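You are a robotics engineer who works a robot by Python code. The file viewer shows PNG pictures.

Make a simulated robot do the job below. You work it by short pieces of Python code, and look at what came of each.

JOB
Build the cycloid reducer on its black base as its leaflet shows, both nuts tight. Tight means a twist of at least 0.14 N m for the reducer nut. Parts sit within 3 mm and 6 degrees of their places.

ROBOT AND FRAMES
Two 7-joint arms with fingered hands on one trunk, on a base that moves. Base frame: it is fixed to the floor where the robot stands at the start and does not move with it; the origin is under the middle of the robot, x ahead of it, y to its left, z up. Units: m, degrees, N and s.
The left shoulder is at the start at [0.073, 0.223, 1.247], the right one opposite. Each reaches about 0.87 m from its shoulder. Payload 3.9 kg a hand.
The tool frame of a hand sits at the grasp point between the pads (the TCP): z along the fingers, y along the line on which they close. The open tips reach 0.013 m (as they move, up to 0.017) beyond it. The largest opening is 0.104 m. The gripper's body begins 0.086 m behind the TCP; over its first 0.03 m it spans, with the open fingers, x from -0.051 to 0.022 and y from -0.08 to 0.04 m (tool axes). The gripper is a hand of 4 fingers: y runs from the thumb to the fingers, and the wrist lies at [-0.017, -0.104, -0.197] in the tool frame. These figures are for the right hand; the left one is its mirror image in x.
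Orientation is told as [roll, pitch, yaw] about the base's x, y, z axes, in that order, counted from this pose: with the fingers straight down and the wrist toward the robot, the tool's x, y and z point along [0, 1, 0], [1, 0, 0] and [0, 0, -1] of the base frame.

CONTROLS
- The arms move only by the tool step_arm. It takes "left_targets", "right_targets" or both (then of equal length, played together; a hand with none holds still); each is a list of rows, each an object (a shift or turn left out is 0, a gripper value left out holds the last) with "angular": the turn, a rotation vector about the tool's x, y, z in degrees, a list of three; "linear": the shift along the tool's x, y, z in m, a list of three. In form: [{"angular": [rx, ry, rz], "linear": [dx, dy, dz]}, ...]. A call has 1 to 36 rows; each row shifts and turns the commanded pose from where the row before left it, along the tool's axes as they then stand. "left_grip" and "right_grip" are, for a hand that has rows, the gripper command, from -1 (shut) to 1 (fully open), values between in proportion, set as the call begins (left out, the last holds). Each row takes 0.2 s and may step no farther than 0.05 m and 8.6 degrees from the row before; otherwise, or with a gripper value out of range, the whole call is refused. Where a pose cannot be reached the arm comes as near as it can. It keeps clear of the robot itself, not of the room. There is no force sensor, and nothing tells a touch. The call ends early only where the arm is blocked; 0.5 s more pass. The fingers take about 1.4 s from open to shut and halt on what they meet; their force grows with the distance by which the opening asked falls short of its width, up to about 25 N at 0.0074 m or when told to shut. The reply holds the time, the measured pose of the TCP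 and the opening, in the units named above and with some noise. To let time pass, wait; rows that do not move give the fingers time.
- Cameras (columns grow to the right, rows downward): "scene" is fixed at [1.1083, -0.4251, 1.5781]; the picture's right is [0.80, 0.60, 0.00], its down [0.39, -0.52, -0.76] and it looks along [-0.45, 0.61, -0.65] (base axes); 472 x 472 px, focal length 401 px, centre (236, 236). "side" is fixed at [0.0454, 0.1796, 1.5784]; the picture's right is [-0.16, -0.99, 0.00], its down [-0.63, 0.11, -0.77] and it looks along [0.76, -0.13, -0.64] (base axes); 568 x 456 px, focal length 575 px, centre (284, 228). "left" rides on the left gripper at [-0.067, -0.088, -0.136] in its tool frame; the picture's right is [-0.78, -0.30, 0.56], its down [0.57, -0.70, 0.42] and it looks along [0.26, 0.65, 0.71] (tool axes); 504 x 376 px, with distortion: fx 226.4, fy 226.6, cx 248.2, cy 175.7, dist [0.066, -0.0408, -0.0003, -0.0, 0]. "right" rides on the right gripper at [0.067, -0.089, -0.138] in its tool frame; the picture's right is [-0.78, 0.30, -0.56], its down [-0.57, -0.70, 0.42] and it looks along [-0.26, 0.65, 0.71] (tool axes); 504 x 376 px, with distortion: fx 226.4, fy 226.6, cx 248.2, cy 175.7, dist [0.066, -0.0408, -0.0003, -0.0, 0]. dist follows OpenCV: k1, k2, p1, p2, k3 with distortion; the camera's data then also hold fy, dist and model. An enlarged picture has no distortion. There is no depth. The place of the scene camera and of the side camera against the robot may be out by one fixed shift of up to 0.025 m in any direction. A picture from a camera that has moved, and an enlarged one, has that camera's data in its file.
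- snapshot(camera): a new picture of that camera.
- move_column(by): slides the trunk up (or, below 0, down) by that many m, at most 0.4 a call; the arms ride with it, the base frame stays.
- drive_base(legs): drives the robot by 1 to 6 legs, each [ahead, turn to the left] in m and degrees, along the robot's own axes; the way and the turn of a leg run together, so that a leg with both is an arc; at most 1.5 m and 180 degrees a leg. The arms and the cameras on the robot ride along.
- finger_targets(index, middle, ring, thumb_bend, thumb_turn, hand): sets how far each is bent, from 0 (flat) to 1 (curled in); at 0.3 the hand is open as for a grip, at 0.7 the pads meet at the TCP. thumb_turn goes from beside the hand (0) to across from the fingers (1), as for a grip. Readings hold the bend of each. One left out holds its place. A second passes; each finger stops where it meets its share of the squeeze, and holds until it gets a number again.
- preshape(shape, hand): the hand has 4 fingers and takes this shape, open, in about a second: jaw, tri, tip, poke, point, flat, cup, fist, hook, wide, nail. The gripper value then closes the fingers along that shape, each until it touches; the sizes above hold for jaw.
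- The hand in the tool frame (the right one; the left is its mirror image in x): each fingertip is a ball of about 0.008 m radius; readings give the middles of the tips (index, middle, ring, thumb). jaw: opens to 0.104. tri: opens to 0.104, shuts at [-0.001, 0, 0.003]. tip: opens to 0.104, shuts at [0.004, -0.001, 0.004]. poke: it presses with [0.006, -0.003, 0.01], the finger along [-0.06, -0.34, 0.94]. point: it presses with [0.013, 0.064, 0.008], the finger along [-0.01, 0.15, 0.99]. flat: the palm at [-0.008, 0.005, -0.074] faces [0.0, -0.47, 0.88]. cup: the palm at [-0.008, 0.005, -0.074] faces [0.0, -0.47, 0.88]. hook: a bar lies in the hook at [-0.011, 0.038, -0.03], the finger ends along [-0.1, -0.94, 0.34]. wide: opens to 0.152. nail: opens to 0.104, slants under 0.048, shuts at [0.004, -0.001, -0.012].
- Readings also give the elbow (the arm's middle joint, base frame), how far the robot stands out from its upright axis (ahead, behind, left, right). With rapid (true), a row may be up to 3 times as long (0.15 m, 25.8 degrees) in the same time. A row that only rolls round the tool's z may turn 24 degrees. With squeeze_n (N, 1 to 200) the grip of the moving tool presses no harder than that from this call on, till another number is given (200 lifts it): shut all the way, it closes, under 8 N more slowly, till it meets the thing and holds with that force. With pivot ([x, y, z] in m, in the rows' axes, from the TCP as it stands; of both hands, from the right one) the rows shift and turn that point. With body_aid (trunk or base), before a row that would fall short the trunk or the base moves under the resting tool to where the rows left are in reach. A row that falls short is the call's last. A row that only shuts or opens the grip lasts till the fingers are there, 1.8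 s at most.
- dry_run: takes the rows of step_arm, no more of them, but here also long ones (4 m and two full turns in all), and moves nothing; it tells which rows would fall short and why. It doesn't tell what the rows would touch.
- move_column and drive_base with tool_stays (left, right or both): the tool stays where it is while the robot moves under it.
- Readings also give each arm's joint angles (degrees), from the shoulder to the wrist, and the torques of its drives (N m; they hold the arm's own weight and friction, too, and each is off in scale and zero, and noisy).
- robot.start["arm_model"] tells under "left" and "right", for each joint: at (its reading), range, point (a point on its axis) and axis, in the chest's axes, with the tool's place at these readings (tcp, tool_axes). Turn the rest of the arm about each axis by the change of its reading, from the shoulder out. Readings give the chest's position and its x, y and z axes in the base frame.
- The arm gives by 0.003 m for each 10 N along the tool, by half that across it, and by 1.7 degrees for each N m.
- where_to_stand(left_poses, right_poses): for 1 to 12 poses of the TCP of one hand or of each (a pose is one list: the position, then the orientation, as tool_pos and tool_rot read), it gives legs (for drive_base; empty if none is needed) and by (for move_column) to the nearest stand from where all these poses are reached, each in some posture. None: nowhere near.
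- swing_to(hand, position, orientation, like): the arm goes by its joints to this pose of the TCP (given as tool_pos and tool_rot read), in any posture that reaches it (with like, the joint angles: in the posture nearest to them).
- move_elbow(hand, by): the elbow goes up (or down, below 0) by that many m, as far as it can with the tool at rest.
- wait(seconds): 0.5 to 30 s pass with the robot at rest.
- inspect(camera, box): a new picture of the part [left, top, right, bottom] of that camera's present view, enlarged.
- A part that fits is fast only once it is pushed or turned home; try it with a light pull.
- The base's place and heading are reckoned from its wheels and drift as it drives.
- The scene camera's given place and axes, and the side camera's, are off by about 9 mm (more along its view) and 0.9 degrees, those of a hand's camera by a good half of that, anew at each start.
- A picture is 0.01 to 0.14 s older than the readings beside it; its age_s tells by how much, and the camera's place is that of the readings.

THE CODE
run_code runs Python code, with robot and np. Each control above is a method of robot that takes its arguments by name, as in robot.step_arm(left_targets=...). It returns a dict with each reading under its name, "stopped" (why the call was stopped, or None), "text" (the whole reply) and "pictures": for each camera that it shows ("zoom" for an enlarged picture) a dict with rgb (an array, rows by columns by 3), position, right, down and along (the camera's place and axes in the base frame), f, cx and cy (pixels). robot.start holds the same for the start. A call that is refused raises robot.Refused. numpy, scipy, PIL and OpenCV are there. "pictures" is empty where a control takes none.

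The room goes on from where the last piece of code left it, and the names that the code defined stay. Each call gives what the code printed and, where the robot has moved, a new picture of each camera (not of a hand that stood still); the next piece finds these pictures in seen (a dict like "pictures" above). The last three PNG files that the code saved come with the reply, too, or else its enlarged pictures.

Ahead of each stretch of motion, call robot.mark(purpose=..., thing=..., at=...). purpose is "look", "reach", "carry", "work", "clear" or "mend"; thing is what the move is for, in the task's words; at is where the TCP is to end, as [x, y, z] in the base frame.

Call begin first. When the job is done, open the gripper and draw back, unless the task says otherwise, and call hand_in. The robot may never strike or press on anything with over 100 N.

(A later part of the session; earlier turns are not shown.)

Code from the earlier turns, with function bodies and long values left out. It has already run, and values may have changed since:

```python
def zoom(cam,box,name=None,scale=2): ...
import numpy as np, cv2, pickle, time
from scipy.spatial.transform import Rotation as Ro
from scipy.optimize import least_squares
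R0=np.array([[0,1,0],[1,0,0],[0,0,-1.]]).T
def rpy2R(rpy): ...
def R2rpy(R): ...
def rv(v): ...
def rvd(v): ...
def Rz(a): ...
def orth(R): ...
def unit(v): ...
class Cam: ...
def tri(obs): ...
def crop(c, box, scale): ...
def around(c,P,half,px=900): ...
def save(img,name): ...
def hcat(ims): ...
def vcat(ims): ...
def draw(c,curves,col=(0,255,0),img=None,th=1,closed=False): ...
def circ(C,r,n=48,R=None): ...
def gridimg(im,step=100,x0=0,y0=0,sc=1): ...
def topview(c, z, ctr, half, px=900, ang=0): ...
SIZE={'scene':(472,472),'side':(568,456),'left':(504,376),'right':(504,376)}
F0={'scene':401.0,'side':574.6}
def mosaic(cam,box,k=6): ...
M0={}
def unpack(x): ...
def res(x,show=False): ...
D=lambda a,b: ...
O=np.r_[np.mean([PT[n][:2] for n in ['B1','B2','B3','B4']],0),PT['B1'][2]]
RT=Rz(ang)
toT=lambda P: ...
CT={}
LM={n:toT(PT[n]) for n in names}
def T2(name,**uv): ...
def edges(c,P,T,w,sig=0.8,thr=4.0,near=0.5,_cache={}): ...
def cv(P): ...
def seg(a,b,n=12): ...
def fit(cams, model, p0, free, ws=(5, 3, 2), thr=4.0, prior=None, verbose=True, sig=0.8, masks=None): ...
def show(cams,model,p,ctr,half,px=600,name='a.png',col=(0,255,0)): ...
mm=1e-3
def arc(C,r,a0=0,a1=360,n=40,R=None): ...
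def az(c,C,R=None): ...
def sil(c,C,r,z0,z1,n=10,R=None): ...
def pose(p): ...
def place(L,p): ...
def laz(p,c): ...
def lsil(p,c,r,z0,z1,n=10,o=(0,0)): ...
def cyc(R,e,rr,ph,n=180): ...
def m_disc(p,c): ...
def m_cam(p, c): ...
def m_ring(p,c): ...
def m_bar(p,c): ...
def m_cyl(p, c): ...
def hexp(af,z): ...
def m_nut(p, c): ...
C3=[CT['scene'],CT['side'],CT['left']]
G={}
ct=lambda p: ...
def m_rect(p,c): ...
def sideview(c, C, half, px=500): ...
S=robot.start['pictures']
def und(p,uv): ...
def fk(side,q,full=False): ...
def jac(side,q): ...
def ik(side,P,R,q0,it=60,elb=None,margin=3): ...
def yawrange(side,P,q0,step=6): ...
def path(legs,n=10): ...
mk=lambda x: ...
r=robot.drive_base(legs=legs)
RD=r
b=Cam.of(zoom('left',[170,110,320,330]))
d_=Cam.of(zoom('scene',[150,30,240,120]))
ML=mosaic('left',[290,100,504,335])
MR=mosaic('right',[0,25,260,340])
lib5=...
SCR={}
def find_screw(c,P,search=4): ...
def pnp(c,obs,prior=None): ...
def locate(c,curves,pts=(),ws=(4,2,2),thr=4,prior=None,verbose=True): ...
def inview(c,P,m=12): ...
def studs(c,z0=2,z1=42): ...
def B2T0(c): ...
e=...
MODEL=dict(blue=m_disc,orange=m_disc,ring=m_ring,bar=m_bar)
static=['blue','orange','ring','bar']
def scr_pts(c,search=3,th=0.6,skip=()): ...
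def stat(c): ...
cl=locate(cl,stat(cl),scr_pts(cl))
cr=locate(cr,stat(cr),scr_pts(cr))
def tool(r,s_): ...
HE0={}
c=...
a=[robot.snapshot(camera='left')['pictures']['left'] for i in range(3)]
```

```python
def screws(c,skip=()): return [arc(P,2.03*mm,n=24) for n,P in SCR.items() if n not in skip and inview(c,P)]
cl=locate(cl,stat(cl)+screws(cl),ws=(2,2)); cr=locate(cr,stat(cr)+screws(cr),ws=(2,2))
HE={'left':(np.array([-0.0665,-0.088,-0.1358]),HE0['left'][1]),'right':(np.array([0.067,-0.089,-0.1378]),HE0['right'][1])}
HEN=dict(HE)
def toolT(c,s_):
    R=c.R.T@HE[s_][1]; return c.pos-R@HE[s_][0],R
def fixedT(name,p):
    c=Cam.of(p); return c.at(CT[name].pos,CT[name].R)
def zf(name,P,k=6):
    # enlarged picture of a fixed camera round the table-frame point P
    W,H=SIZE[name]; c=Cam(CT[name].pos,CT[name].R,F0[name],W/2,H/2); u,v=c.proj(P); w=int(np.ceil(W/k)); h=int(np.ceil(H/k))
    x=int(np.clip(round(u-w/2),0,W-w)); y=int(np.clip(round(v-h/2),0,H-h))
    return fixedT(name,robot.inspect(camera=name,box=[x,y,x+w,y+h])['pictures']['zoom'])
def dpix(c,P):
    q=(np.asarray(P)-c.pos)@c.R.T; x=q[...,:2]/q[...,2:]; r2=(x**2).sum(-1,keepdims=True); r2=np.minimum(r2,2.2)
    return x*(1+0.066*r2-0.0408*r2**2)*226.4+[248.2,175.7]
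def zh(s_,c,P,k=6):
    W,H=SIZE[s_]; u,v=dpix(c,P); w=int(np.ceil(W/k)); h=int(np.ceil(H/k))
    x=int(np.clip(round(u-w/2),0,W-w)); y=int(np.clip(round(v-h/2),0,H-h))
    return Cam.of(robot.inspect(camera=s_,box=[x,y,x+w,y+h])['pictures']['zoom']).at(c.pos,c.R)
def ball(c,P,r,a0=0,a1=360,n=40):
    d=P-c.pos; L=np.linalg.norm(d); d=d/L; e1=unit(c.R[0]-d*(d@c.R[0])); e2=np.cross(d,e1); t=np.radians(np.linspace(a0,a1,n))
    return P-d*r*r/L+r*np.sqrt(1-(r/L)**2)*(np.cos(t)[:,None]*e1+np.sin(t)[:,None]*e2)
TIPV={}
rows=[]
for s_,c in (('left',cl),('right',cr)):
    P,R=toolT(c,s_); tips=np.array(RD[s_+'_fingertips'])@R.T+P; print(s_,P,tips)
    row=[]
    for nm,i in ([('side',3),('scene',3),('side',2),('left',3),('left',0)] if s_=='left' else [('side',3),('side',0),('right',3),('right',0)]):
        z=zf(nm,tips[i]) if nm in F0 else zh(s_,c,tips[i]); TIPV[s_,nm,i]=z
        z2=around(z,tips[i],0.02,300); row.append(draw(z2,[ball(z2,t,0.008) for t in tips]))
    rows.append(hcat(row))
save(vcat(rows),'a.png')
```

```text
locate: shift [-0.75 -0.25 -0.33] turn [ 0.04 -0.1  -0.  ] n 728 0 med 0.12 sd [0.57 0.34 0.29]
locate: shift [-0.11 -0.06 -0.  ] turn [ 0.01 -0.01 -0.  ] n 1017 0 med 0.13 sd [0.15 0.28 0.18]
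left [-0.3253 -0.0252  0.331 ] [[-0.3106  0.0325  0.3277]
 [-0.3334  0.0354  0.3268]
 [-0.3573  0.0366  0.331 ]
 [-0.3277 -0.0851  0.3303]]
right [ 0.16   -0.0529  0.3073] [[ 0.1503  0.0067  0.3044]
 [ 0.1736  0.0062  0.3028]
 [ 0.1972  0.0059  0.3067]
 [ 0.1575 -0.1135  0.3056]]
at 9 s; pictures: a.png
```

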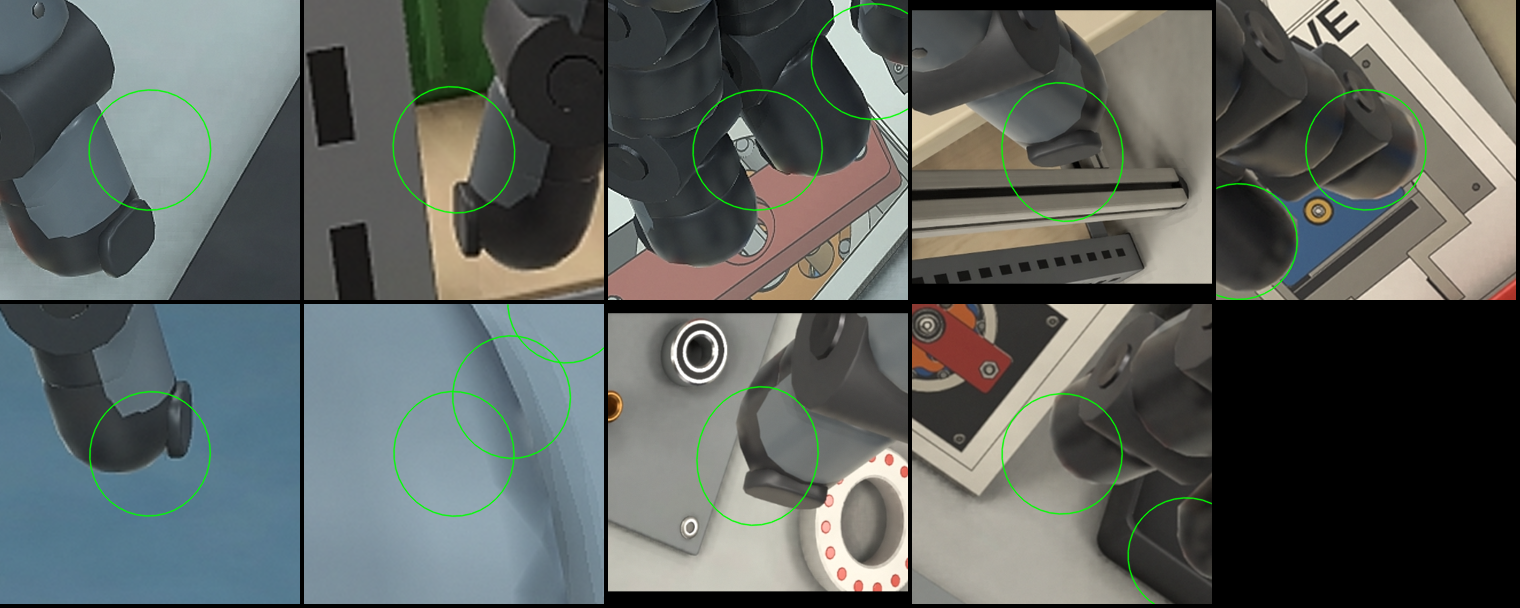

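```python
def tipfit(s_,c,rd,views,man,prior_r=0.4):
    P,R=toolT(c,s_); tp=np.array(rd[s_+'_fingertips'])
    def tips(p): return tp@(R@rvd([p['rx'],p['ry'],p['rz']])).T+P+R@np.array([p['x'],p['y'],p['z']])*mm
    p0=dict(x=0,y=0,z=0,rx=0,ry=0,rz=0,r=8)
    def res(x):
        t=tips(dict(p0,x=x[0],y=x[1],z=x[2])); return np.concatenate([around(TIPV[s_,nm,k],tips(p0)[k],0.02,300).proj(t[i])-uv for nm,k,i,uv in man])
    s=least_squares(res,np.zeros(3)); print('manual',s.x,s.fun); p0.update(x=s.x[0],y=s.x[1],z=s.x[2])
    cs=[TIPV[s_,nm,k] for nm,k,_ in views]; arcs={id(cc):v[2] for cc,v in zip(cs,views)}
    model=lambda p,cc:[ball(cc,tips(p)[i],p['r']*mm,a0,a1,20) for i,a0,a1 in arcs[id(cc)]]
    p=fit(cs,model,p0,'x y z rx ry rz r'.split(),ws=(6,4,3),thr=2.5,prior=dict(rx=prior_r,ry=prior_r,rz=prior_r,r=0.1))
    im=hcat([show([cc],model,p,tips(p)[v[1]],0.02,300,None) for cc,v in zip(cs,views)])
    Rn=R@rvd([p['rx'],p['ry'],p['rz']]); Pn=P+R@np.array([p['x'],p['y'],p['z']])*mm
    return ((c.pos-Pn)@Rn,c.R@Rn),im
hl,i1=tipfit('left',cl,RD,[('side',3,[(3,70,170)]),('scene',3,[(3,0,120)]),('side',2,[(2,10,160),(1,10,150)]),('left',3,[(3,-30,15)]),('left',0,[(0,-30,100),(1,-10,120)])],
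   [('side',3,3,(75,212)),('scene',3,3,(227,210)),('side',2,2,(89,203)),('left',0,0,(151,145))])
hr,i2=tipfit('right',cr,RD,[('side',3,[(3,50,170)]),('right',3,[(3,140,220)]),('right',0,[(0,90,220),(1,60,200)])],
   [('side',3,3,(115,110)),('right',3,3,(188,135)),('right',0,0,(197,128))])
print(hl,hr); save(vcat([i1,i2]),'a.png')
```

```text
manual [ 3.3453 10.8541 10.7788] [ 0.2118 -4.9285  2.0428 -4.0156 -1.2524  4.5453  4.6972  3.79  ]
{'x': 3.92, 'y': 10.27, 'z': 10.72, 'rx': -0.58, 'ry': -0.0, 'rz': -0.13, 'r': 7.93} n [9, 20, 40, 20, 27] med 0.51 in 0.66
manual [-3.0605  4.322  -3.6947] [ 11.1255   0.3093   5.4994 -10.333   -4.6071   1.23  ]
{'x': -2.96, 'y': 4.87, 'z': -5.29, 'rx': -0.04, 'ry': -1.11, 'rz': 0.76, 'r': 8.65} n [20, 20, 30] med 0.46 in 0.62
(array([-0.0702, -0.0969, -0.1475]), array([[-0.7749, -0.3036,  0.5544],
       [ 0.5748, -0.7034,  0.4182],
       [ 0.263 ,  0.6427,  0.7196]])) (array([ 0.0661, -0.0947, -0.1339]), array([[-0.7817,  0.3071, -0.5428],
       [-0.574 , -0.6944,  0.4339],
       [-0.2436,  0.6508,  0.7191]]))
at 9 s; pictures: a.png
```

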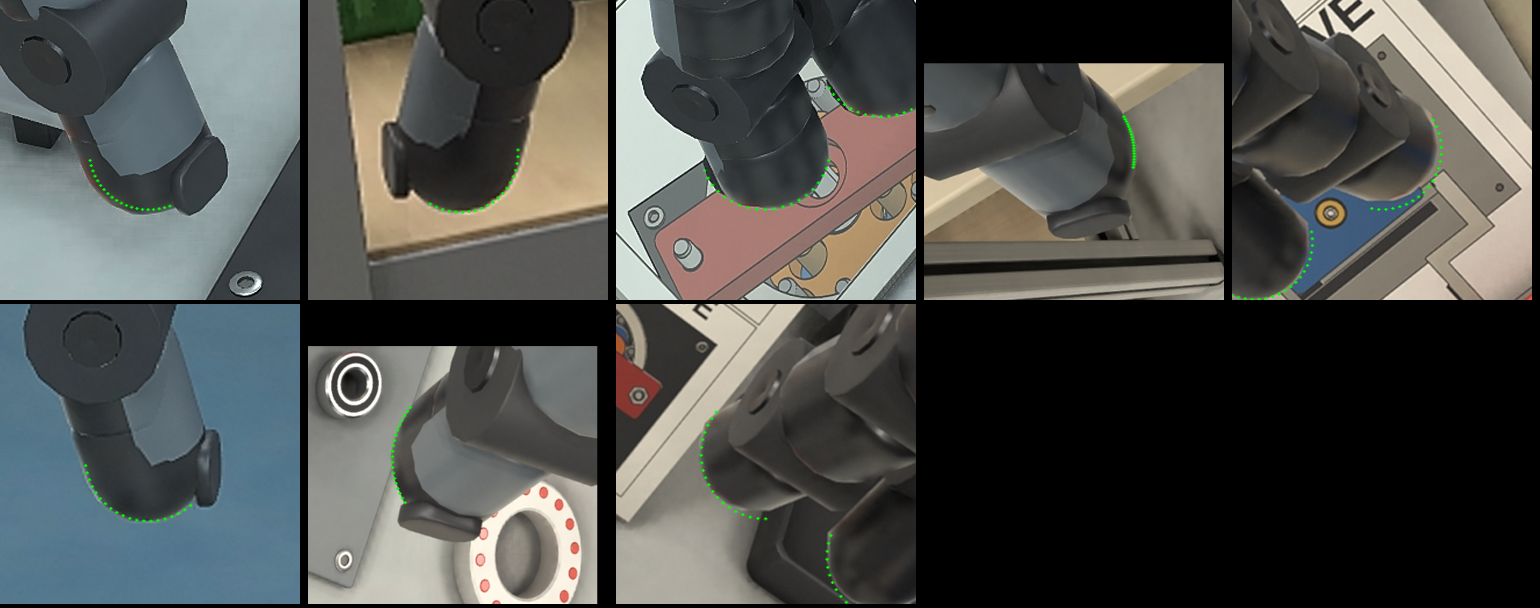

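```python
RTIP=[7.7,7.8,7.7,8.7]
def toolB(c,s_):
    R=c.R.T@HEN[s_][1]; return c.pos-R@HEN[s_][0],R
CAL=[dict(s='left',B=toolB(ML,'left'),c=cl,fr=1),dict(s='right',B=toolB(MR,'right'),c=cr,fr=1)]
for s_ in ('left','right'):
    c=locate(CT[s_],stat(CT[s_])+screws(CT[s_]),ws=(2,2)); CAL.append(dict(s=s_,B=toolB(M0[s_],s_),c=c,fr=0))
TV=[('left',0,'side',3,[(3,70,170)]),('left',0,'scene',3,[(3,0,120)]),('left',0,'side',2,[(2,10,160),(1,10,150)]),('left',0,'left',3,[(3,-30,15)]),('left',0,'left',0,[(0,-30,100),(1,-10,120)]),
    ('right',1,'side',3,[(3,50,170)]),('right',1,'right',3,[(3,140,220)]),('right',1,'right',0,[(0,90,220),(1,60,200)])]
TIPOBS=[]
HE={'left':hl,'right':hr}
def tipedges(w):
    out=[]
    for s_,k,nm,i,arcs in TV:
        cc=TIPV[s_,nm,i]; P,R=toolT(CAL[k]['c'],s_); tp=np.array(RD[s_+'_fingertips'])
        for j,a0,a1 in arcs:
            Q,T=cv(ball(cc,R@tp[j]+P,RTIP[j]*mm,a0,a1,16)); uv,n,ok=edges(cc,Q,T,w,thr=2.5)
            out.append((k,nm,cc,tp[j],RTIP[j],uv[ok]))
    return out
def calib(x0=None,verbose=True):
    global HE,BT,XC
    def un(x):
        bt={1:(rvd([x[4],x[5],0])@Rz(26.25+x[0]),x[1:4]*mm),0:(Rz(26.25+x[6]),np.array([x[7],x[8],x[3]])*mm)}
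        bt={k:(R,t-R@O) for k,(R,t) in bt.items()}
        he={s_:(HEN[s_][0]+x[9+6*i:12+6*i]*mm,HEN[s_][1]@rvd(x[12+6*i:15+6*i]).T) for i,s_ in enumerate(('left','right'))}
        return bt,he
    def res(x,show=False):
        bt,he=un(x); r=[x[4:6]/0.05,x[9:12]/6,x[12:15]/0.45,x[15:18]/6,x[18:21]/0.45]
        for o in CAL:
            Rb,tb=bt[o['fr']]; P,R=Rb@o['B'][0]+tb,Rb@o['B'][1]; p,Rc=he[o['s']]; c=o['c']
            e=np.r_[P+R@p-c.pos,Ro.from_matrix((Rc@R.T).T@c.R).as_rotvec()]
            cov=c.cov+np.diag([0.3e-3**2]*3+[np.radians(0.05)**2]*3)
            r.append(np.linalg.solve(np.linalg.cholesky(cov),e))
            if show: print(o['s'],o['fr'],np.round(e[:3]*1000,2),np.round(np.degrees(e[3:]),2))
        for k,nm,cc,tp,rt,uv in TIPOBS:
            if len(uv)==0: continue
            o=CAL[k]; p,Rc=he[o['s']]; R=o['c'].R.T@Rc; Q=o['c'].pos+R@(tp-p)
            e=np.linalg.norm(np.cross(cc.ray(uv),Q-cc.pos),axis=1)*1000-rt
            r.append(e/0.3/np.sqrt(len(e)/2))
            if show and verbose>1: print('  ',o['s'],nm,np.round(e.mean(),2),np.round(e.std(),2))
        return np.concatenate(r)
    s=least_squares(res,np.zeros(21) if x0 is None else x0,loss='soft_l1'); XC=s.x
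    bt,HE=un(s.x); BT=bt[1]
    if verbose: res(s.x,True); print(np.round(s.x,2)); print('sd',np.round(np.sqrt(np.diag(np.linalg.inv(s.jac.T@s.jac))),2))
for w in (8,5):
    TIPOBS=tipedges(w); calib(verbose=2 if w==5 else 0)
```

```text
locate: shift [ 0.06 -0.22 -0.29] turn [ 0.02 -0.    0.01] n 1332 0 med 0.14 sd [0.08 0.2  0.15]
locate: shift [-0.26  0.31 -0.51] turn [ 0.01 -0.02 -0.01] n 877 0 med 0.12 sd [0.19 0.21 0.27]
left 1 [ 0.76 -0.07  0.51] [ 0.03 -0.05  0.02]
right 1 [-0.3  -0.   -0.83] [-0.    0.02 -0.01]
left 0 [ 0.3  -0.55  0.4 ] [ 0.04  0.03 -0.02]
right 0 [-0.55  0.29 -0.75] [ 0.05 -0.02  0.03]
   left side 0.31 0.08
   left scene 0.04 0.12
   left side 0.2 0.24
   left side 0.23 0.22
   left left -0.06 0.15
   left left -0.25 0.33
   left left -0.09 0.09
   right side -0.35 0.32
   right right -0.01 0.14
   right right 0.05 0.22
   right right -0.04 0.19
[ -0.45   7.85   0.99  -1.23  -0.01  -0.03   0.01   3.35   3.49  -3.71  -9.72 -10.63   0.28  -0.08   0.18   1.06  -4.27   3.81   0.18   0.64   0.03]
sd [0.06 0.57 0.42 0.44 0.04 0.05 0.07 0.48 0.51 0.23 0.23 0.2  0.05 0.06 0.06 0.3  0.27 0.3  0.05 0.05 0.07]
at 9 s; pictures: none, as the robot has not moved
```

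```python
lib6=r'''
from scipy.spatial.transform import Slerp
def RT_(phi,tilt=(0,0)):
    # tool turn in the table frame: fingers down, tool y toward azimuth phi
    return rvd([tilt[0],tilt[1],0])@Rz(phi)@R0
def T2B(P,R): return BT[0].T@(np.asarray(P)-BT[1]),BT[0].T@R
def B2T(P,R): return BT[0]@P+BT[1],BT[0]@R
def cmdT(s): return B2T(*CMD[s])
def dense(wp,blend=0.03):
    Ps=np.array([w[0] for w in wp]); Rs=Ro.from_matrix([w[1] for w in wp]); n=len(wp)
    sl=Slerp(np.arange(n),Rs); pts=[];us=[]
    L=np.linalg.norm(np.diff(Ps,axis=0),axis=1); a=0
    lin=lambda u:Ps[min(int(u),n-2)]+(Ps[min(int(u),n-2)+1]-Ps[min(int(u),n-2)])*(u-min(int(u),n-2))
    for i in range(1,n):
        b=i if i==n-1 else i-min(0.45,blend/max(L[i-1],1e-9))
        for u in np.linspace(a,b,40,endpoint=False): pts.append(lin(u)); us.append(u)
        if i<n-1:
            a=i+min(0.45,blend/max(L[i],1e-9))
            for t in np.linspace(0,1,30,endpoint=False):
                pts.append((1-t)**2*lin(b)+2*t*(1-t)*Ps[i]+t*t*lin(a)); us.append((1-t)**2*b+2*t*(1-t)*i+t*t*a)
    pts.append(Ps[-1]); us.append(n-1)
    return np.array(pts),np.array(us),sl
def plan(s,wps,v=0.04,w=7.5,blend=0.03,N=None,ease=True):
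    wp=[CMD[s]]+[T2B(*x) for x in wps]
    pts,us,sl=dense(wp,blend); Rs=sl(us)
    dc=np.maximum(np.linalg.norm(np.diff(pts,axis=0),axis=1)/v,np.degrees((Rs[:-1].inv()*Rs[1:]).magnitude())/w)+1e-9
    c=np.r_[0,np.cumsum(dc)]; tot=c[-1]
    def prof(n):
        x=np.ones(n)
        if ease and n>=3: x[0]=0.55; x[-1]=0.35
        if ease and n>=6: x[0]=0.4; x[1]=0.8; x[-2]=0.65; x[-1]=0.25
        return x
    n=1
    while prof(n).sum()<tot: n+=1
    if N: n=max(n,N)
    cs=np.cumsum(prof(n)); cs=cs/cs[-1]*tot
    return [(np.array([np.interp(x,c,pts[:,k]) for k in range(3)]),sl(min(np.interp(x,c,us),len(wp)-1)).as_matrix()) for x in cs]
def torows(start,poses):
    P,R=start; rows=[]
    for P2,R2 in poses:
        rows.append(dict(linear=[round(float(x),6) for x in R.T@(P2-P)],angular=[round(float(x),4) for x in np.degrees(Ro.from_matrix(R.T@R2).as_rotvec())])); P,R=P2,R2
    return rows
LOG=globals().get('LOG',[])
def report(r,sides):
    global RD
    RD=r
    for s in sides:
        P,R=B2T(*tool(r,s)); Pc,Rc=cmdT(s)
        print(s,'t',r['time'],'stopped',r['stopped'],'cmdT',np.round(Pc*1000,1),'read-cmd',np.round((P-Pc)*1000,1),np.round(np.degrees(Ro.from_matrix(R@Rc.T).as_rotvec()),2),'w',r[s+'_width'],'q',r[s+'_joint angles'])
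        if s in r['pictures']:
            P,R=B2T(*toolB(Cam.of(r['pictures'][s]),s)); print('   cam-cmd',np.round((P-Pc)*1000,2),np.round(np.degrees(Ro.from_matrix(R@Rc.T).as_rotvec()),2))
        print('   tips',np.round(np.array(r[s+'_fingertips'])*1000,1).tolist(),'bend',r[s+'_bend'],'tq',r[s+'_joint torques'])
    LOG.append({k:v for k,v in r.items() if k!='pictures'})
def run(poses,grip={},quiet=False,**kw):
    # poses: {side: list of base-frame poses}
    n=max(len(p) for p in poses.values()); r=None
    for i in range(0,n,36):
        a=dict(kw)
        for s,p in poses.items():
            p=(p+[p[-1]]*(n-len(p)))[i:i+36]; a[s+'_targets']=torows(CMD[s],p)
            if s in grip and i==0: a[s+'_grip']=float(grip[s])
        r=robot.step_arm(**a)
        for s,p in poses.items(): CMD[s]=(p+[p[-1]]*(n-len(p)))[i:i+36][-1]
        if r['stopped']: print('STOPPED',r['stopped'],r['text'][:400]); break
    if quiet and not r['stopped']: globals()['RD']=r; LOG.append({k:v for k,v in r.items() if k!='pictures'})
    else: report(r,list(poses))
    return r
def go(s,wps,grip=None,v=0.04,w=7.5,blend=0.03,N=None,ease=True,**kw):
    return run({s:plan(s,wps,v,w,blend,N,ease)},{} if grip is None else {s:grip},**kw)
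def gripto(s,g,**kw): return run({s:[CMD[s]]},{s:g},**kw)
def gw(w): return w/104*2-1
def mark(purpose,thing,P): robot.mark(purpose=purpose,thing=thing,at=[round(float(x),4) for x in T2B(np.asarray(P),np.eye(3))[0]])
def dry(s,wps,**kw):
    r=robot.dry_run(**{s+'_targets':torows(CMD[s],plan(s,wps,**kw))}); print(r['text'][:600])
V=lambda *a:np.array(a,float)*mm
'''
open('lib6.py','w').write(lib6); exec(lib6)
CMD={s_:(toolB(m,s_)[0],rpy2R([0,0,61.72])) for s_,m in (('left',ML),('right',MR))}
for s_ in CMD: print(cmdT(s_)[0], R2rpy(toolB({'left':ML,'right':MR}[s_],s_)[1]))
brassC=V(G['brass']['x'],G['brass']['y'],0)+Rz(37.3)@V(2.1,0,0); print(brassC)
wl=[(brassC+V(0,0,50),RT_(115))]; wr=[(V(400,-90,170),RT_(90))]
dry('left',wl); dry('right',wr)
```

```text
[-0.3282 -0.0149  0.3214] [-0.034   0.137  61.7822]
[ 0.1625 -0.0482  0.3113] [ 0.0564  0.051  61.7209]
[-0.2553 -0.0457  0.    ]
every row is in reach
left fingertips at the last pose, as now bent (base frame): [[0.524, 0.25, 0.921], [0.501, 0.251, 0.92], [0.477, 0.251, 0.924], [0.511, 0.131, 0.923]]
every row is in reach
right fingertips at the last pose, as now bent (base frame): [[1.097, -0.076, 1.043], [1.118, -0.085, 1.042], [1.14, -0.096, 1.046], [1.056, -0.188, 1.045]]
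at 9 s; pictures: scene, side
```

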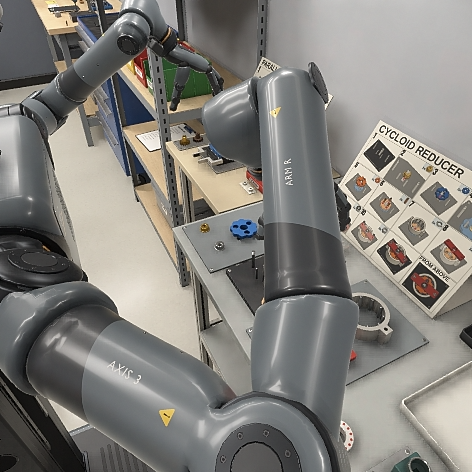

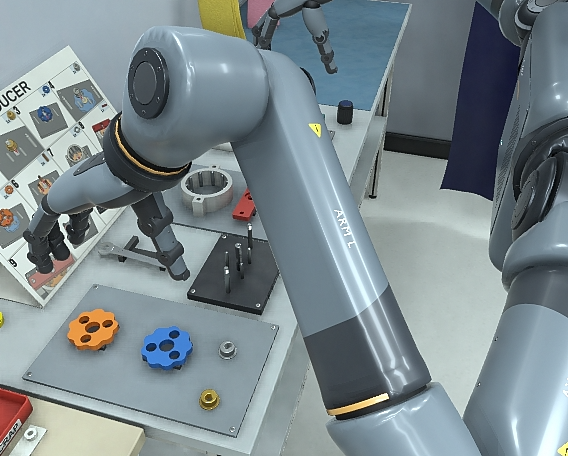

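```python
mark('reach','brass cam',wl[0][0])
r=robot.preshape(shape='tri',hand='left'); print(r['left_fingertips'],r['left_bend'],r['left_width'])
pl=plan('left',wl); pr=plan('right',wr,N=len(pl)); pl=plan('left',wl,N=len(pr))
r=run({'left':pl,'right':pr},{'left':gw(40)})
```

```text
[[-0.0121, 0.0584, 0.0029], [0.0108, 0.0602, 0.0037], [0.0295, -0.0068, -0.0516], [-0.0003, -0.0599, 0.0012]] [0.3, 0.3, 0.93, 0.3, 0.98] 0.104
left t 12.4 stopped None cmdT [-255.3  -45.7   50. ] read-cmd [ 2.2 -0.4  0.4] [ 0.12 -0.08 -0.1 ] w 0.0385 q [-8.0, 48.2, -24.0, 136.7, 4.1, -88.5, 69.9]
   tips [[-9.4, 28.2, 4.2], [11.0, 28.2, 4.3], [30.4, -6.7, -54.1], [-0.4, -30.1, 3.4]] bend [0.55, 0.55, 0.95, 0.56, 1.0] tq [8.05, 5.99, 6.16, 6.41, -1.63, 0.27, 0.02]
right t 12.4 stopped None cmdT [400. -90. 170.] read-cmd [ 2.  -1.6  1.8] [-0.01  0.07  0.2 ] w 0.1034 q [55.3, 130.1, -77.3, 125.3, -76.3, 26.6, -173.4]
   tips [[12.3, 59.1, 2.8], [-11.0, 59.6, 4.2], [-34.6, 60.3, 0.0], [-0.1, -60.7, 2.0]] bend [0.3, 0.3, 0.3, 0.3, 0.98] tq [7.11, 5.98, 9.93, -3.97, 0.55, -0.51, 0.06]
at 12 s; pictures: scene, right, left, side
```

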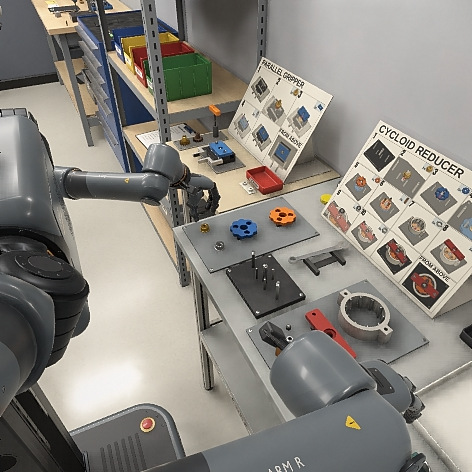

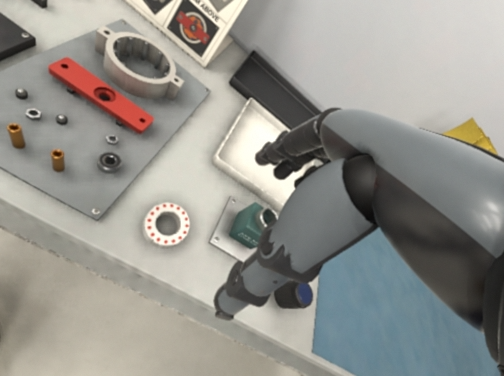

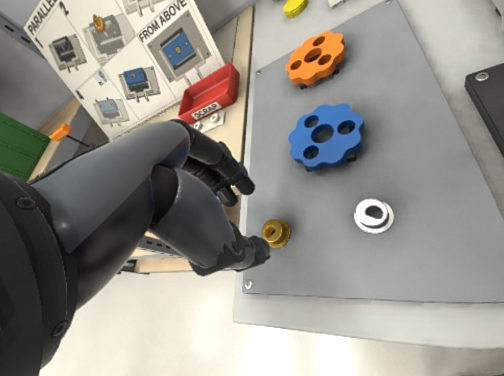

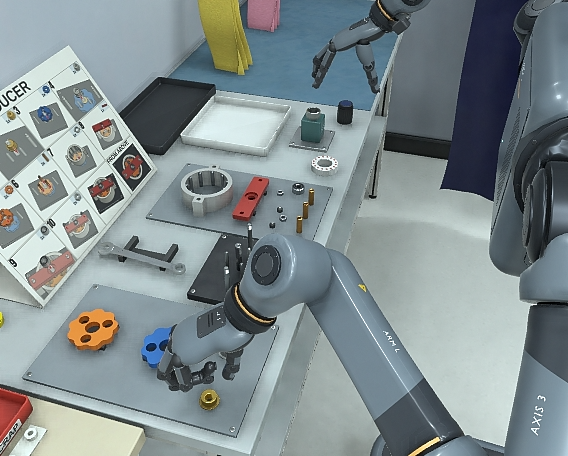

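```python
lib7=r'''
def camB(s): return Cam.of(robot.snapshot(camera=s)['pictures'][s])
def predT(s,cB):
    P,R=B2T(*toolB(cB,s)); return cB.at(P+R@HE[s][0],HE[s][1]@R.T)
def hmos(s,Ps,k=5,m=8):
    cB=camB(s); c=predT(s,cB); Ps=np.asarray(Ps); q=(Ps-c.pos)@c.R.T; Ps=Ps[(q[:,2]>0.02)&(np.hypot(q[:,0],q[:,1])<1.45*q[:,2])]
    uv=dpix(c,Ps); uv=uv[(uv[:,0]>0)&(uv[:,0]<504)&(uv[:,1]>0)&(uv[:,1]<376)]
    w=int(np.ceil(504/k)); h=int(np.ceil(376/k))
    x0,y0=np.maximum(uv.min(0)-m,0); x1,y1=np.minimum(uv.max(0)+m,[504,376]); x0=min(x0,504-w); y0=min(y0,376-h)
    M=mosaic(s,[int(x0),int(y0),int(x1),int(y1)],k)
    return M.at(c.pos,c.R),cB
def vis(c,curves,s=None):
    out=[]
    for L in curves:
        q=(L-c.pos)@c.R.T
        if (q[:,2]>0.02).all(): out.append(L)
    return out
def hview(s,extra=[],add=True,ws=(10,5,2,2),k=5,skip=(),curves=None,Ps=None):
    c0=predT(s,camB(s))
    if Ps is None: Ps=np.vstack(stat(c0)+[np.array(list(SCR.values()))]+list(extra))
    c,cB=hmos(s,Ps,k)
    cur=vis(c,(stat(c) if curves is None else curves(c))+screws(c,skip))
    c=locate(c,cur,ws=ws,prior=(0.002,0.006))
    if add: CAL.append(dict(s=s,B=toolB(cB,s),c=c,fr=1,cmd=CMD[s],rd=tool(RD,s)))
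    P,R=toolT(c,s); Pc,Rc=cmdT(s); Pb,Rb=B2T(*toolB(cB,s))
    print(s,'seen-cmd',np.round((P-Pc)*1000,2),np.round(np.degrees(Ro.from_matrix(R@Rc.T).as_rotvec()),2),' camread-cmd',np.round((Pb-Pc)*1000,2),np.round(np.degrees(Ro.from_matrix(Rb@Rc.T).as_rotvec()),2))
    return c,cur
def small(im,w=800): 
    f=w/im.shape[1]; return cv2.resize(im,None,fx=f,fy=f,interpolation=cv2.INTER_AREA)
'''
open('lib7.py','w').write(lib7); exec(lib7)
cl,cur=hview('left'); im1=small(draw(cl,cur,th=1),700)
cr,cur=hview('right'); im2=small(draw(cr,cur,th=1),700)
calib(XC)
save(hcat([im1,im2]),'a.png')
```

```text
locate: shift [-0.66 -0.57 -2.22] turn [-0.01  0.07  0.03] n 715 0 med 0.09 sd [0.11 0.05 0.09]
left seen-cmd [ 0.98 -1.24  0.78] [ 0.22  0.02 -0.19]  camread-cmd [ 1.84 -0.58  2.9 ] [ 0.23 -0.05 -0.22]
locate: shift [ 0.23 -0.22 -0.47] turn [ 0.01 -0.02 -0.05] n 489 0 med 0.13 sd [0.23 0.17 0.29]
right seen-cmd [ 1.91 -2.32  0.19] [0.02 0.22 0.1 ]  camread-cmd [ 1.54 -2.07  0.62] [0.01 0.23 0.15]
left 1 [ 0.57 -0.39  0.17] [ 0.03 -0.03  0.02]
right 1 [-0.39 -0.18 -1.25] [ 0.    0.02 -0.03]
left 0 [ 0.22 -0.56  0.01] [ 0.07  0.02 -0.01]
right 0 [-0.48  0.26 -1.2 ] [ 0.06 -0.04  0.01]
left 1 [0.46 0.23 1.87] [ 0.   -0.04 -0.02]
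right 1 [-0.33  0.06  0.05] [-0.01  0.02  0.04]
[ -0.44   7.62   0.65  -1.54  -0.02  -0.03   0.01   3.28   3.53  -3.71  -9.74 -10.56   0.27  -0.06   0.18   0.97  -4.2    3.94   0.17   0.64   0.05]
sd [0.04 0.36 0.3  0.27 0.04 0.04 0.06 0.41 0.48 0.21 0.22 0.19 0.04 0.05 0.05 0.28 0.26 0.27 0.04 0.04 0.05]
at 12 s; pictures: a.png
```

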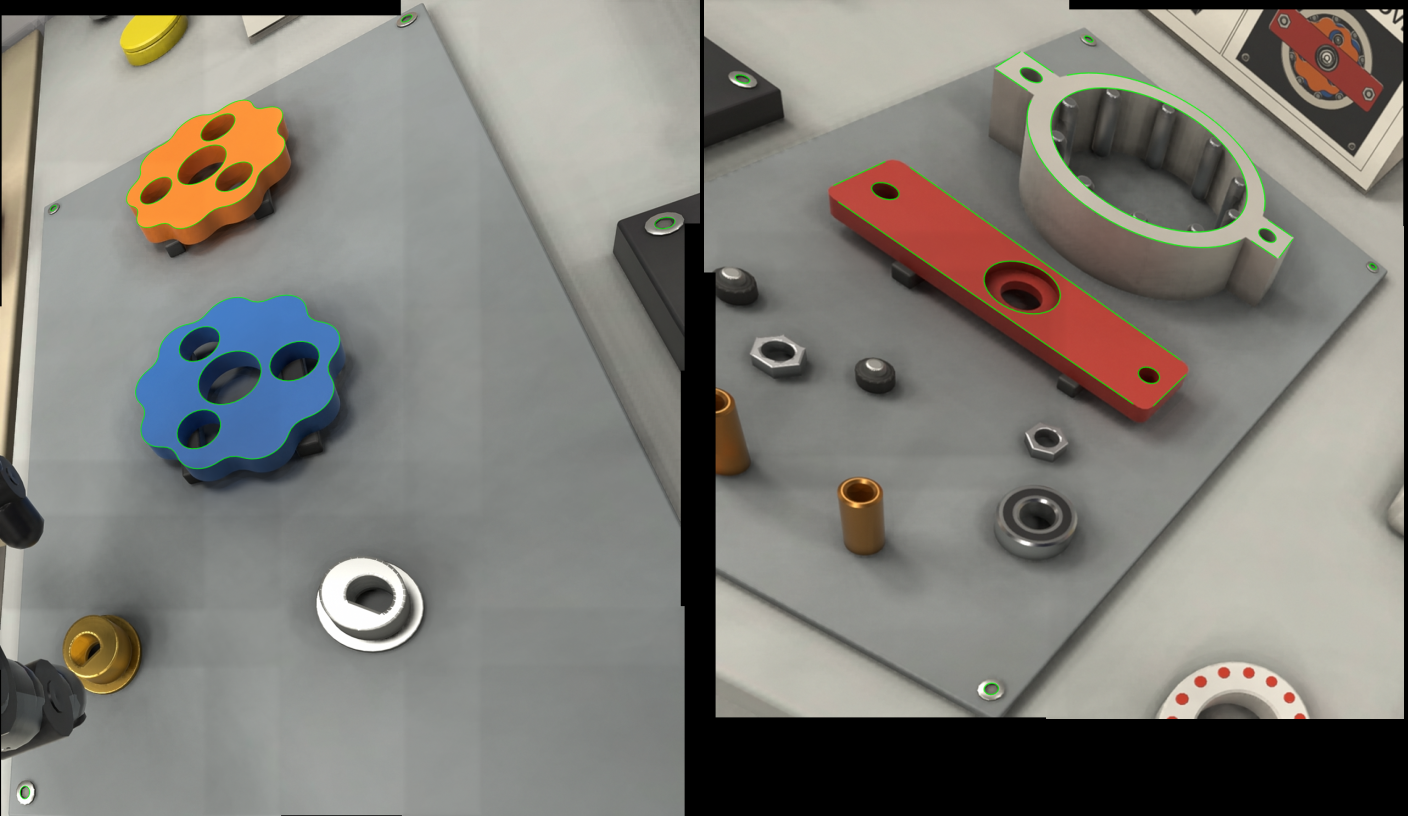

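```python
def tipsT(s,c):
    P,R=toolT(c,s); return np.array(RD[s+'_fingertips'])@R.T+P
def tipshow(s,c,half=0.045,px=500,extra=lambda z:[],ctr=None,cams=('scene','side','hand')):
    t=tipsT(s,c); ctr=toolT(c,s)[0] if ctr is None else ctr; ims=[]
    for nm in cams:
        z=zf(nm,ctr) if nm in F0 else zh(s,c,ctr,k=min(6,0.2*376/226/2/half*0.9))
        z=around(z,ctr,half,px); ims.append(draw(z,[ball(z,t[i],RTIP[i]*mm) for i in range(4)]+extra(z)))
    return hcat(ims)
print(tipsT('left',cl)*1000)
im=tipshow('left',cl)
zb=zh('left',cl,ct(G['brass'])); zs=zh('left',cl,ct(G['steel']))
def m_cam2(p,c):
    a=laz(p.get('_f',p),c); e=p['e']; b=np.degrees(np.arcsin(p['fl']/p['rh'])); w=np.sqrt(p['rh']**2-p['fl']**2)-0.8
    L=[arc([e,0,0],p['r']-0.3,a+115,a+245,20),arc([0,0,0],p['rh'],-b+8,180+b-8,30),seg([-w,-p['fl'],0],[w,-p['fl'],0],14),
       arc([e,0,-p['h']],p['rf'],a-75,a+75,30)]+lsil(p,c,p['r'],-1.5,-4.5,5,(e,0))
    return place(L,p)
G['brass']=fit(C3+[zb],m_cam2,dict(G['brass'],z=3.9,r=11,h=12.8,e=2.1),'x y z a e r rh fl h rf'.split(),ws=(3,2,2))
G['steel']=fit(C3+[zs],m_cam2,dict(G['brass'],x=-165.4,y=-41.1,a=-32.5,e=-2.1),'x y z a rh fl'.split(),ws=(3,2,2))
tv=hcat([topview(zb,3.9*mm,ct(G['brass']),16*mm,370),topview(zs,3.9*mm,ct(G['steel']),16*mm,370),show([zb],m_cam2,G['brass'],ct(G['brass'])-[0,0,.006],0.019,370,None,(255,0,0)),show([zs],m_cam2,G['steel'],ct(G['steel'])-[0,0,.006],0.019,370,None,(255,0,0))])
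save(vcat([im,tv]),'a.png')
```

```text
[[-257.5188  -17.4242   46.7104]
 [-276.0357  -25.9842   46.5756]
 [-279.0086  -66.0222  104.8255]
 [-241.2237  -74.1221   47.3003]]
{'x': -256.88, 'y': -47.08, 'z': 3.84, 'a': 37.27, 'e': 2.07, 'r': 11.07, 'rh': 6.31, 'fl': 3.72, 'h': 12.7, 'rf': 14.25} n [104, 104, 104, 102] med 0.22 in 0.86
{'x': -165.62, 'y': -40.81, 'z': 3.29, 'a': -31.96, 'rh': 6.24, 'fl': 3.87} n [101, 90, 104, 90] med 0.6 in 0.58
at 12 s; pictures: a.png
```

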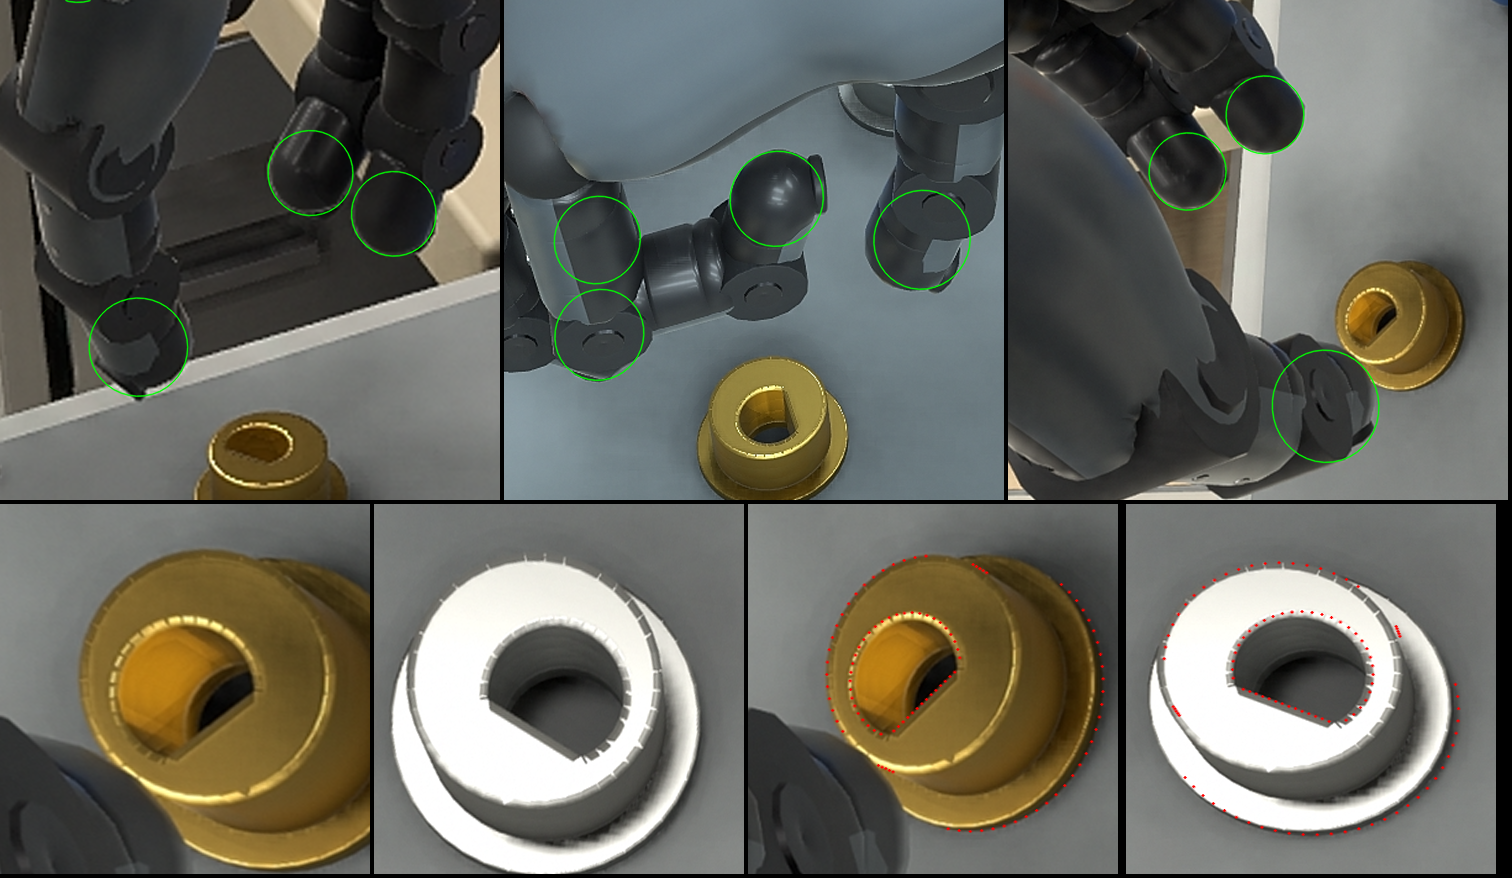

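```python
OFF={}
def setoff(s,c):
    P,R=toolT(c,s); Pc,Rc=cmdT(s); OFF[s]=(P-Pc,R@Rc.T)
def aim(s,P,R): return (np.asarray(P)-OFF[s][0],OFF[s][1].T@R)
setoff('left',cl)
p=G['brass']; bc=V(p['x'],p['y'],0)+Rz(p['a'])@V(p['e'],0,0); Rg=RT_(115)
Pg=bc-Rg@V(0.8,0.95,0)+V(0,0,4.0)
mark('reach','brass cam',Pg)
go('left',[aim('left',Pg,Rg)],v=0.014)
r=gripto('left',-1,squeeze_n=12)
cl,cur=hview('left',ws=(8,4,2,2))
save(tipshow('left',cl,half=0.035),'a.png')
```

```text
left t 13.8 stopped None cmdT [-255.4  -45.5    2.9] read-cmd [2.  0.4 1.2] [ 0.2  -0.04 -0.29] w 0.0387 q [-9.6, 46.6, -27.6, 130.5, -0.5, -82.1, 71.6]
   tips [[-9.4, 28.2, 4.2], [11.0, 28.2, 4.3], [30.4, -6.7, -54.1], [-0.4, -30.1, 3.4]] bend [0.55, 0.55, 0.95, 0.57, 1.0] tq [6.16, 4.91, 4.11, 5.6, -0.91, 0.21, 0.01]
left t 14.5 stopped None cmdT [-255.4  -45.5    2.9] read-cmd [3.2 0.4 1.1] [-0.07 -0.17 -0.28] w 0.0265 q [-9.6, 46.5, -27.6, 130.6, -0.3, -82.3, 71.5]
   tips [[-9.2, 19.9, 3.9], [11.1, 19.3, 3.9], [30.4, -6.7, -54.1], [-0.1, -23.6, 3.5]] bend [0.6, 0.61, 0.95, 0.59, 1.0] tq [6.4, 5.83, 4.93, 5.05, -1.18, 0.1, -0.03]
locate: shift [ 0.08 -0.2  -1.14] turn [ 0.02 -0.03  0.1 ] n 644 0 med 0.21 sd [0.11 0.05 0.1 ]
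left seen-cmd [ 1.48 -0.53  1.78] [-0.09 -0.17 -0.08]  camread-cmd [ 1.41 -0.2   2.96] [-0.11 -0.14 -0.18]
at 15 s; pictures: scene, left, side, a.png
```

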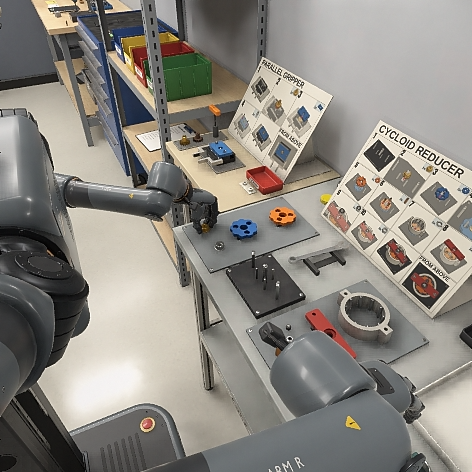

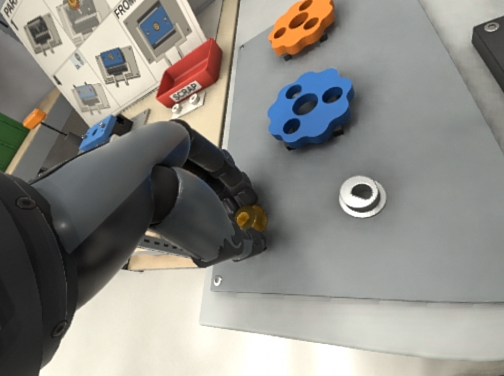

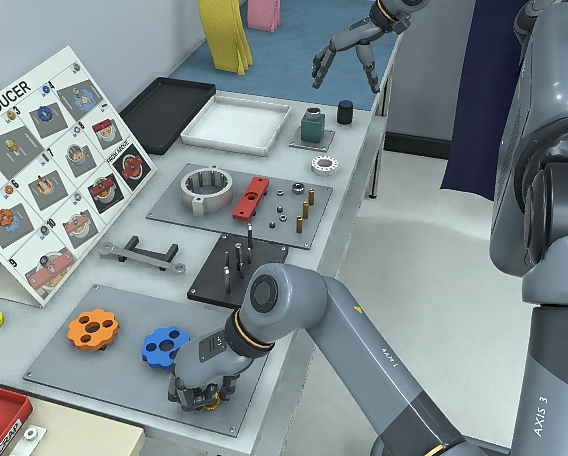

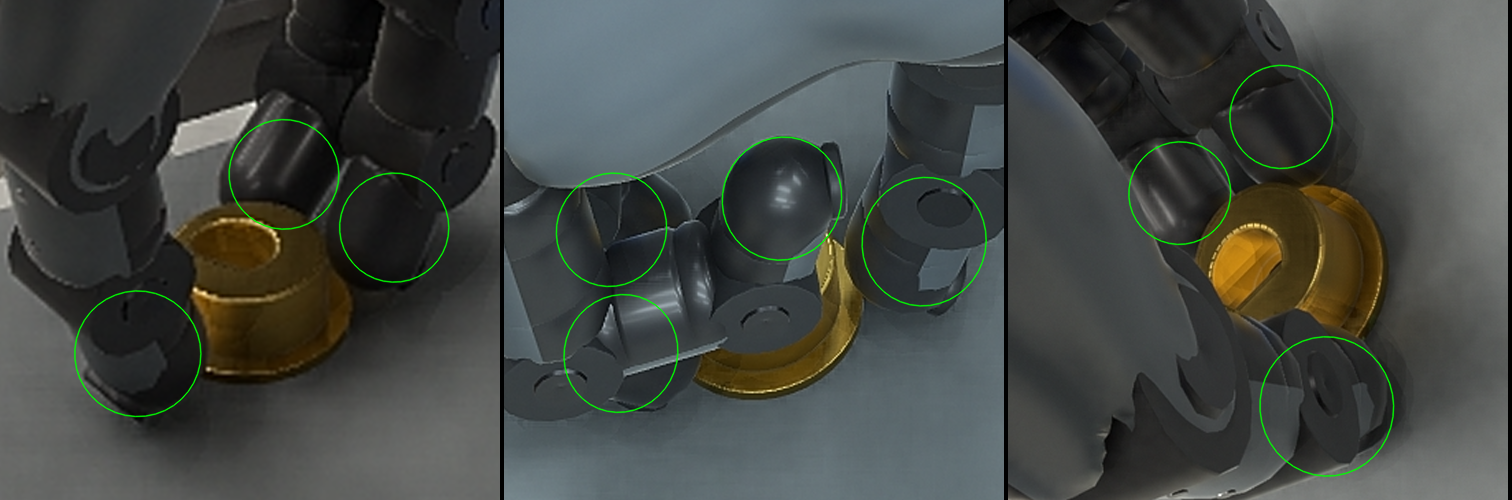

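```python
r=robot.dry_run(left_targets=[dict(linear=[0,0,0])]); print(r.keys()); print(r['text'])
cl,cur=hview('left',ws=(8,4,2,2),add=False); CAL.pop()
zb=zh('left',cl,ct(G['brass'])); zs=zf('scene',ct(G['brass']))
pb=fit([zs,zb],m_cam2,G['brass'],'x y z a'.split(),ws=(12,6,3,2))
save(show([zs,zb],m_cam2,pb,ct(pb)-[0,0,.005],0.03,500,None),'a.png')
```

```text
dict_keys(['stopped', 'text', 'every row is in reach', 'left fingertips at the last pose, as now bent (base frame)', 'pictures'])
every row is in reach
left fingertips at the last pose, as now bent (base frame): [[0.52, 0.205, 0.873], [0.501, 0.206, 0.874], [0.482, 0.185, 0.932], [0.511, 0.17, 0.874]]
locate: shift [-0.27 -0.48 -1.66] turn [ 0.1  -0.01  0.03] n 655 0 med 0.13 sd [0.1  0.04 0.07]
left seen-cmd [ 1.38 -0.45  1.68] [-0.   -0.15 -0.16]  camread-cmd [ 1.64 -0.17  3.27] [-0.1  -0.14 -0.18]
{'x': -256.23, 'y': -48.0, 'z': 4.17, 'a': 40.2} n [84, 73] med 0.47 in 0.72
at 15 s; pictures: scene, side, a.png
```

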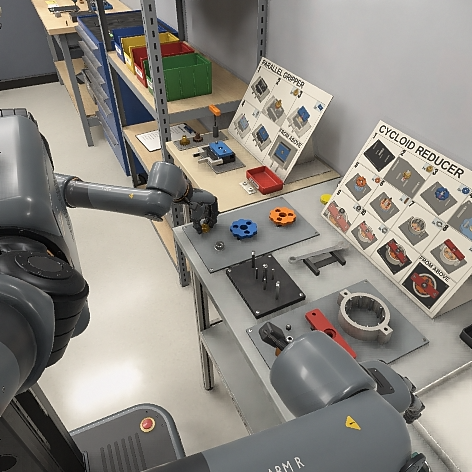

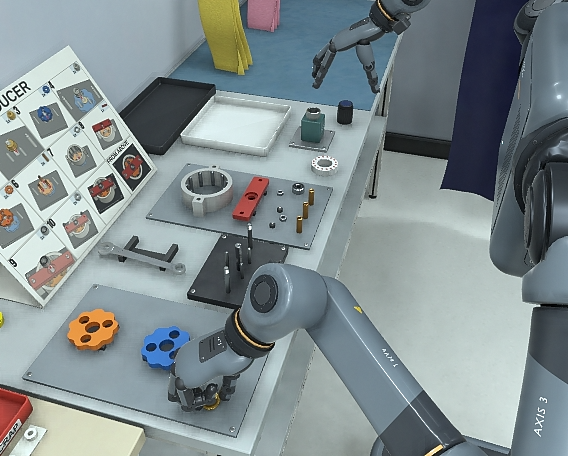

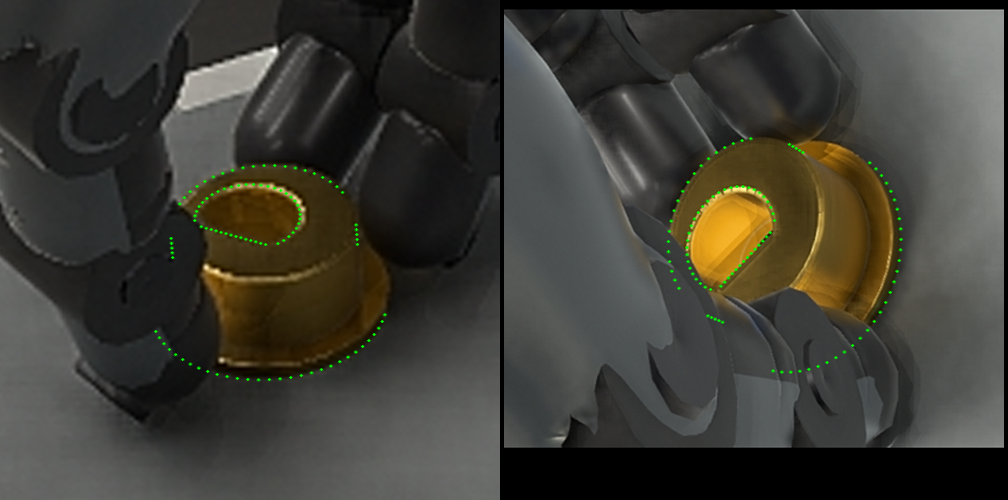

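```python
def inhand(s,c,p):
    P,R=toolT(c,s); C,Rp=pose(p); return ((C-P)@R,R.T@Rp)
def toolfor(ih,C,Rp):
    R=Rp@ih[1].T; return np.asarray(C)-R@ih[0],R
def partat(ih,P,R,p):
    C=P+R@ih[0]; Rp=R@ih[1]; z=Rp[:,2]; ax=np.cross([0,0,1.],z); t=ax/max(np.linalg.norm(ax),1e-12)*np.degrees(np.arcsin(min(1,np.linalg.norm(ax))))
    Q=rvd(t).T@Rp; return dict(p,x=C[0]*1000,y=C[1]*1000,z=C[2]*1000,rx=t[0],ry=t[1],a=np.degrees(np.arctan2(Q[1,0],Q[0,0])))
setoff('left',cl); IH=inhand('left',cl,pb); print(IH)
Ph,Rh=aim('left',*toolfor(IH,V(0,0,75),Rz(0))); Pc,Rc=cmdT('left')
mark('carry','brass cam',Ph)
go('left',[(Pc+V(0,0,45),Rc),(Ph+V(-120,-20,14),RT_(95)),(Ph+V(-15,0,10),Rh),(Ph,Rh)],blend=0.035)
static=['blue','orange','ring','bar']
def pinsil(c): return sum([sil(c,Rz(a)@V(22.5,0,0)+V(0,0.07,0),2.96*mm,2*mm,26*mm,10) for a in (90,210,330)],[])
cl,cur=hview('left',curves=lambda c:stat(c)+pinsil(c))
ph=partat(IH,*toolT(cl,'left'),pb); print(ph)
zs=[zf('scene',ct(ph)),zf('side',ct(ph)),zh('left',cl,ct(ph))]
save(vcat([show(zs,m_cam2,ph,ct(ph)-[0,0,.01],0.03,500,None),small(draw(cl,cur),700)]),'a.png')
```

```text
(array([ 0.0029, -0.0009,  0.0004]), array([[-0.9652,  0.2614, -0.0006],
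       [ 0.2614,  0.9652, -0.0047],
       [-0.0007, -0.0046, -1.    ]]))
left t 17.4 stopped None cmdT [ 1.7  0.6 73.7] read-cmd [1.6 0.6 1.2] [-0.05 -0.15  0.31] w 0.0129 q [27.1, 29.4, -50.0, 121.6, 11.8, -88.3, 53.1]
   tips [[-8.1, 13.1, 4.5], [11.9, 14.0, 4.1], [29.9, -5.5, -64.5], [1.2, -17.0, 2.8]] bend [0.66, 0.65, 1.0, 0.64, 1.0] tq [14.68, 0.12, 6.46, 6.23, -1.53, 0.42, 0.03]
locate: shift [ 0.95 -1.03 -1.25] turn [ 0.   -0.02  0.09] n 1065 0 med 0.13 sd [0.05 0.06 0.06]
left seen-cmd [2.07 0.08 0.98] [-0.15 -0.03  0.3 ]  camread-cmd [1.24 1.18 2.25] [-0.15 -0.01  0.21]
{'x': np.float64(0.6900455808555336), 'y': np.float64(0.5041264725938197), 'z': np.float64(74.30753032188068), 'a': np.float64(0.4621059437252343), 'e': np.float64(2.067535990554396), 'r': np.float64(11.071570227214952), 'rh': np.float64(6.311230890576346), 'fl': np.float64(3.7198862306713174), 'h': np.float64(12.702067009518325), 'rf': np.float64(14.245193154242662), 'rx': np.float64(-0.14802806578427116), 'ry': np.float64(0.12008918736308045)}
at 17 s; pictures: scene, left, side, a.png
```

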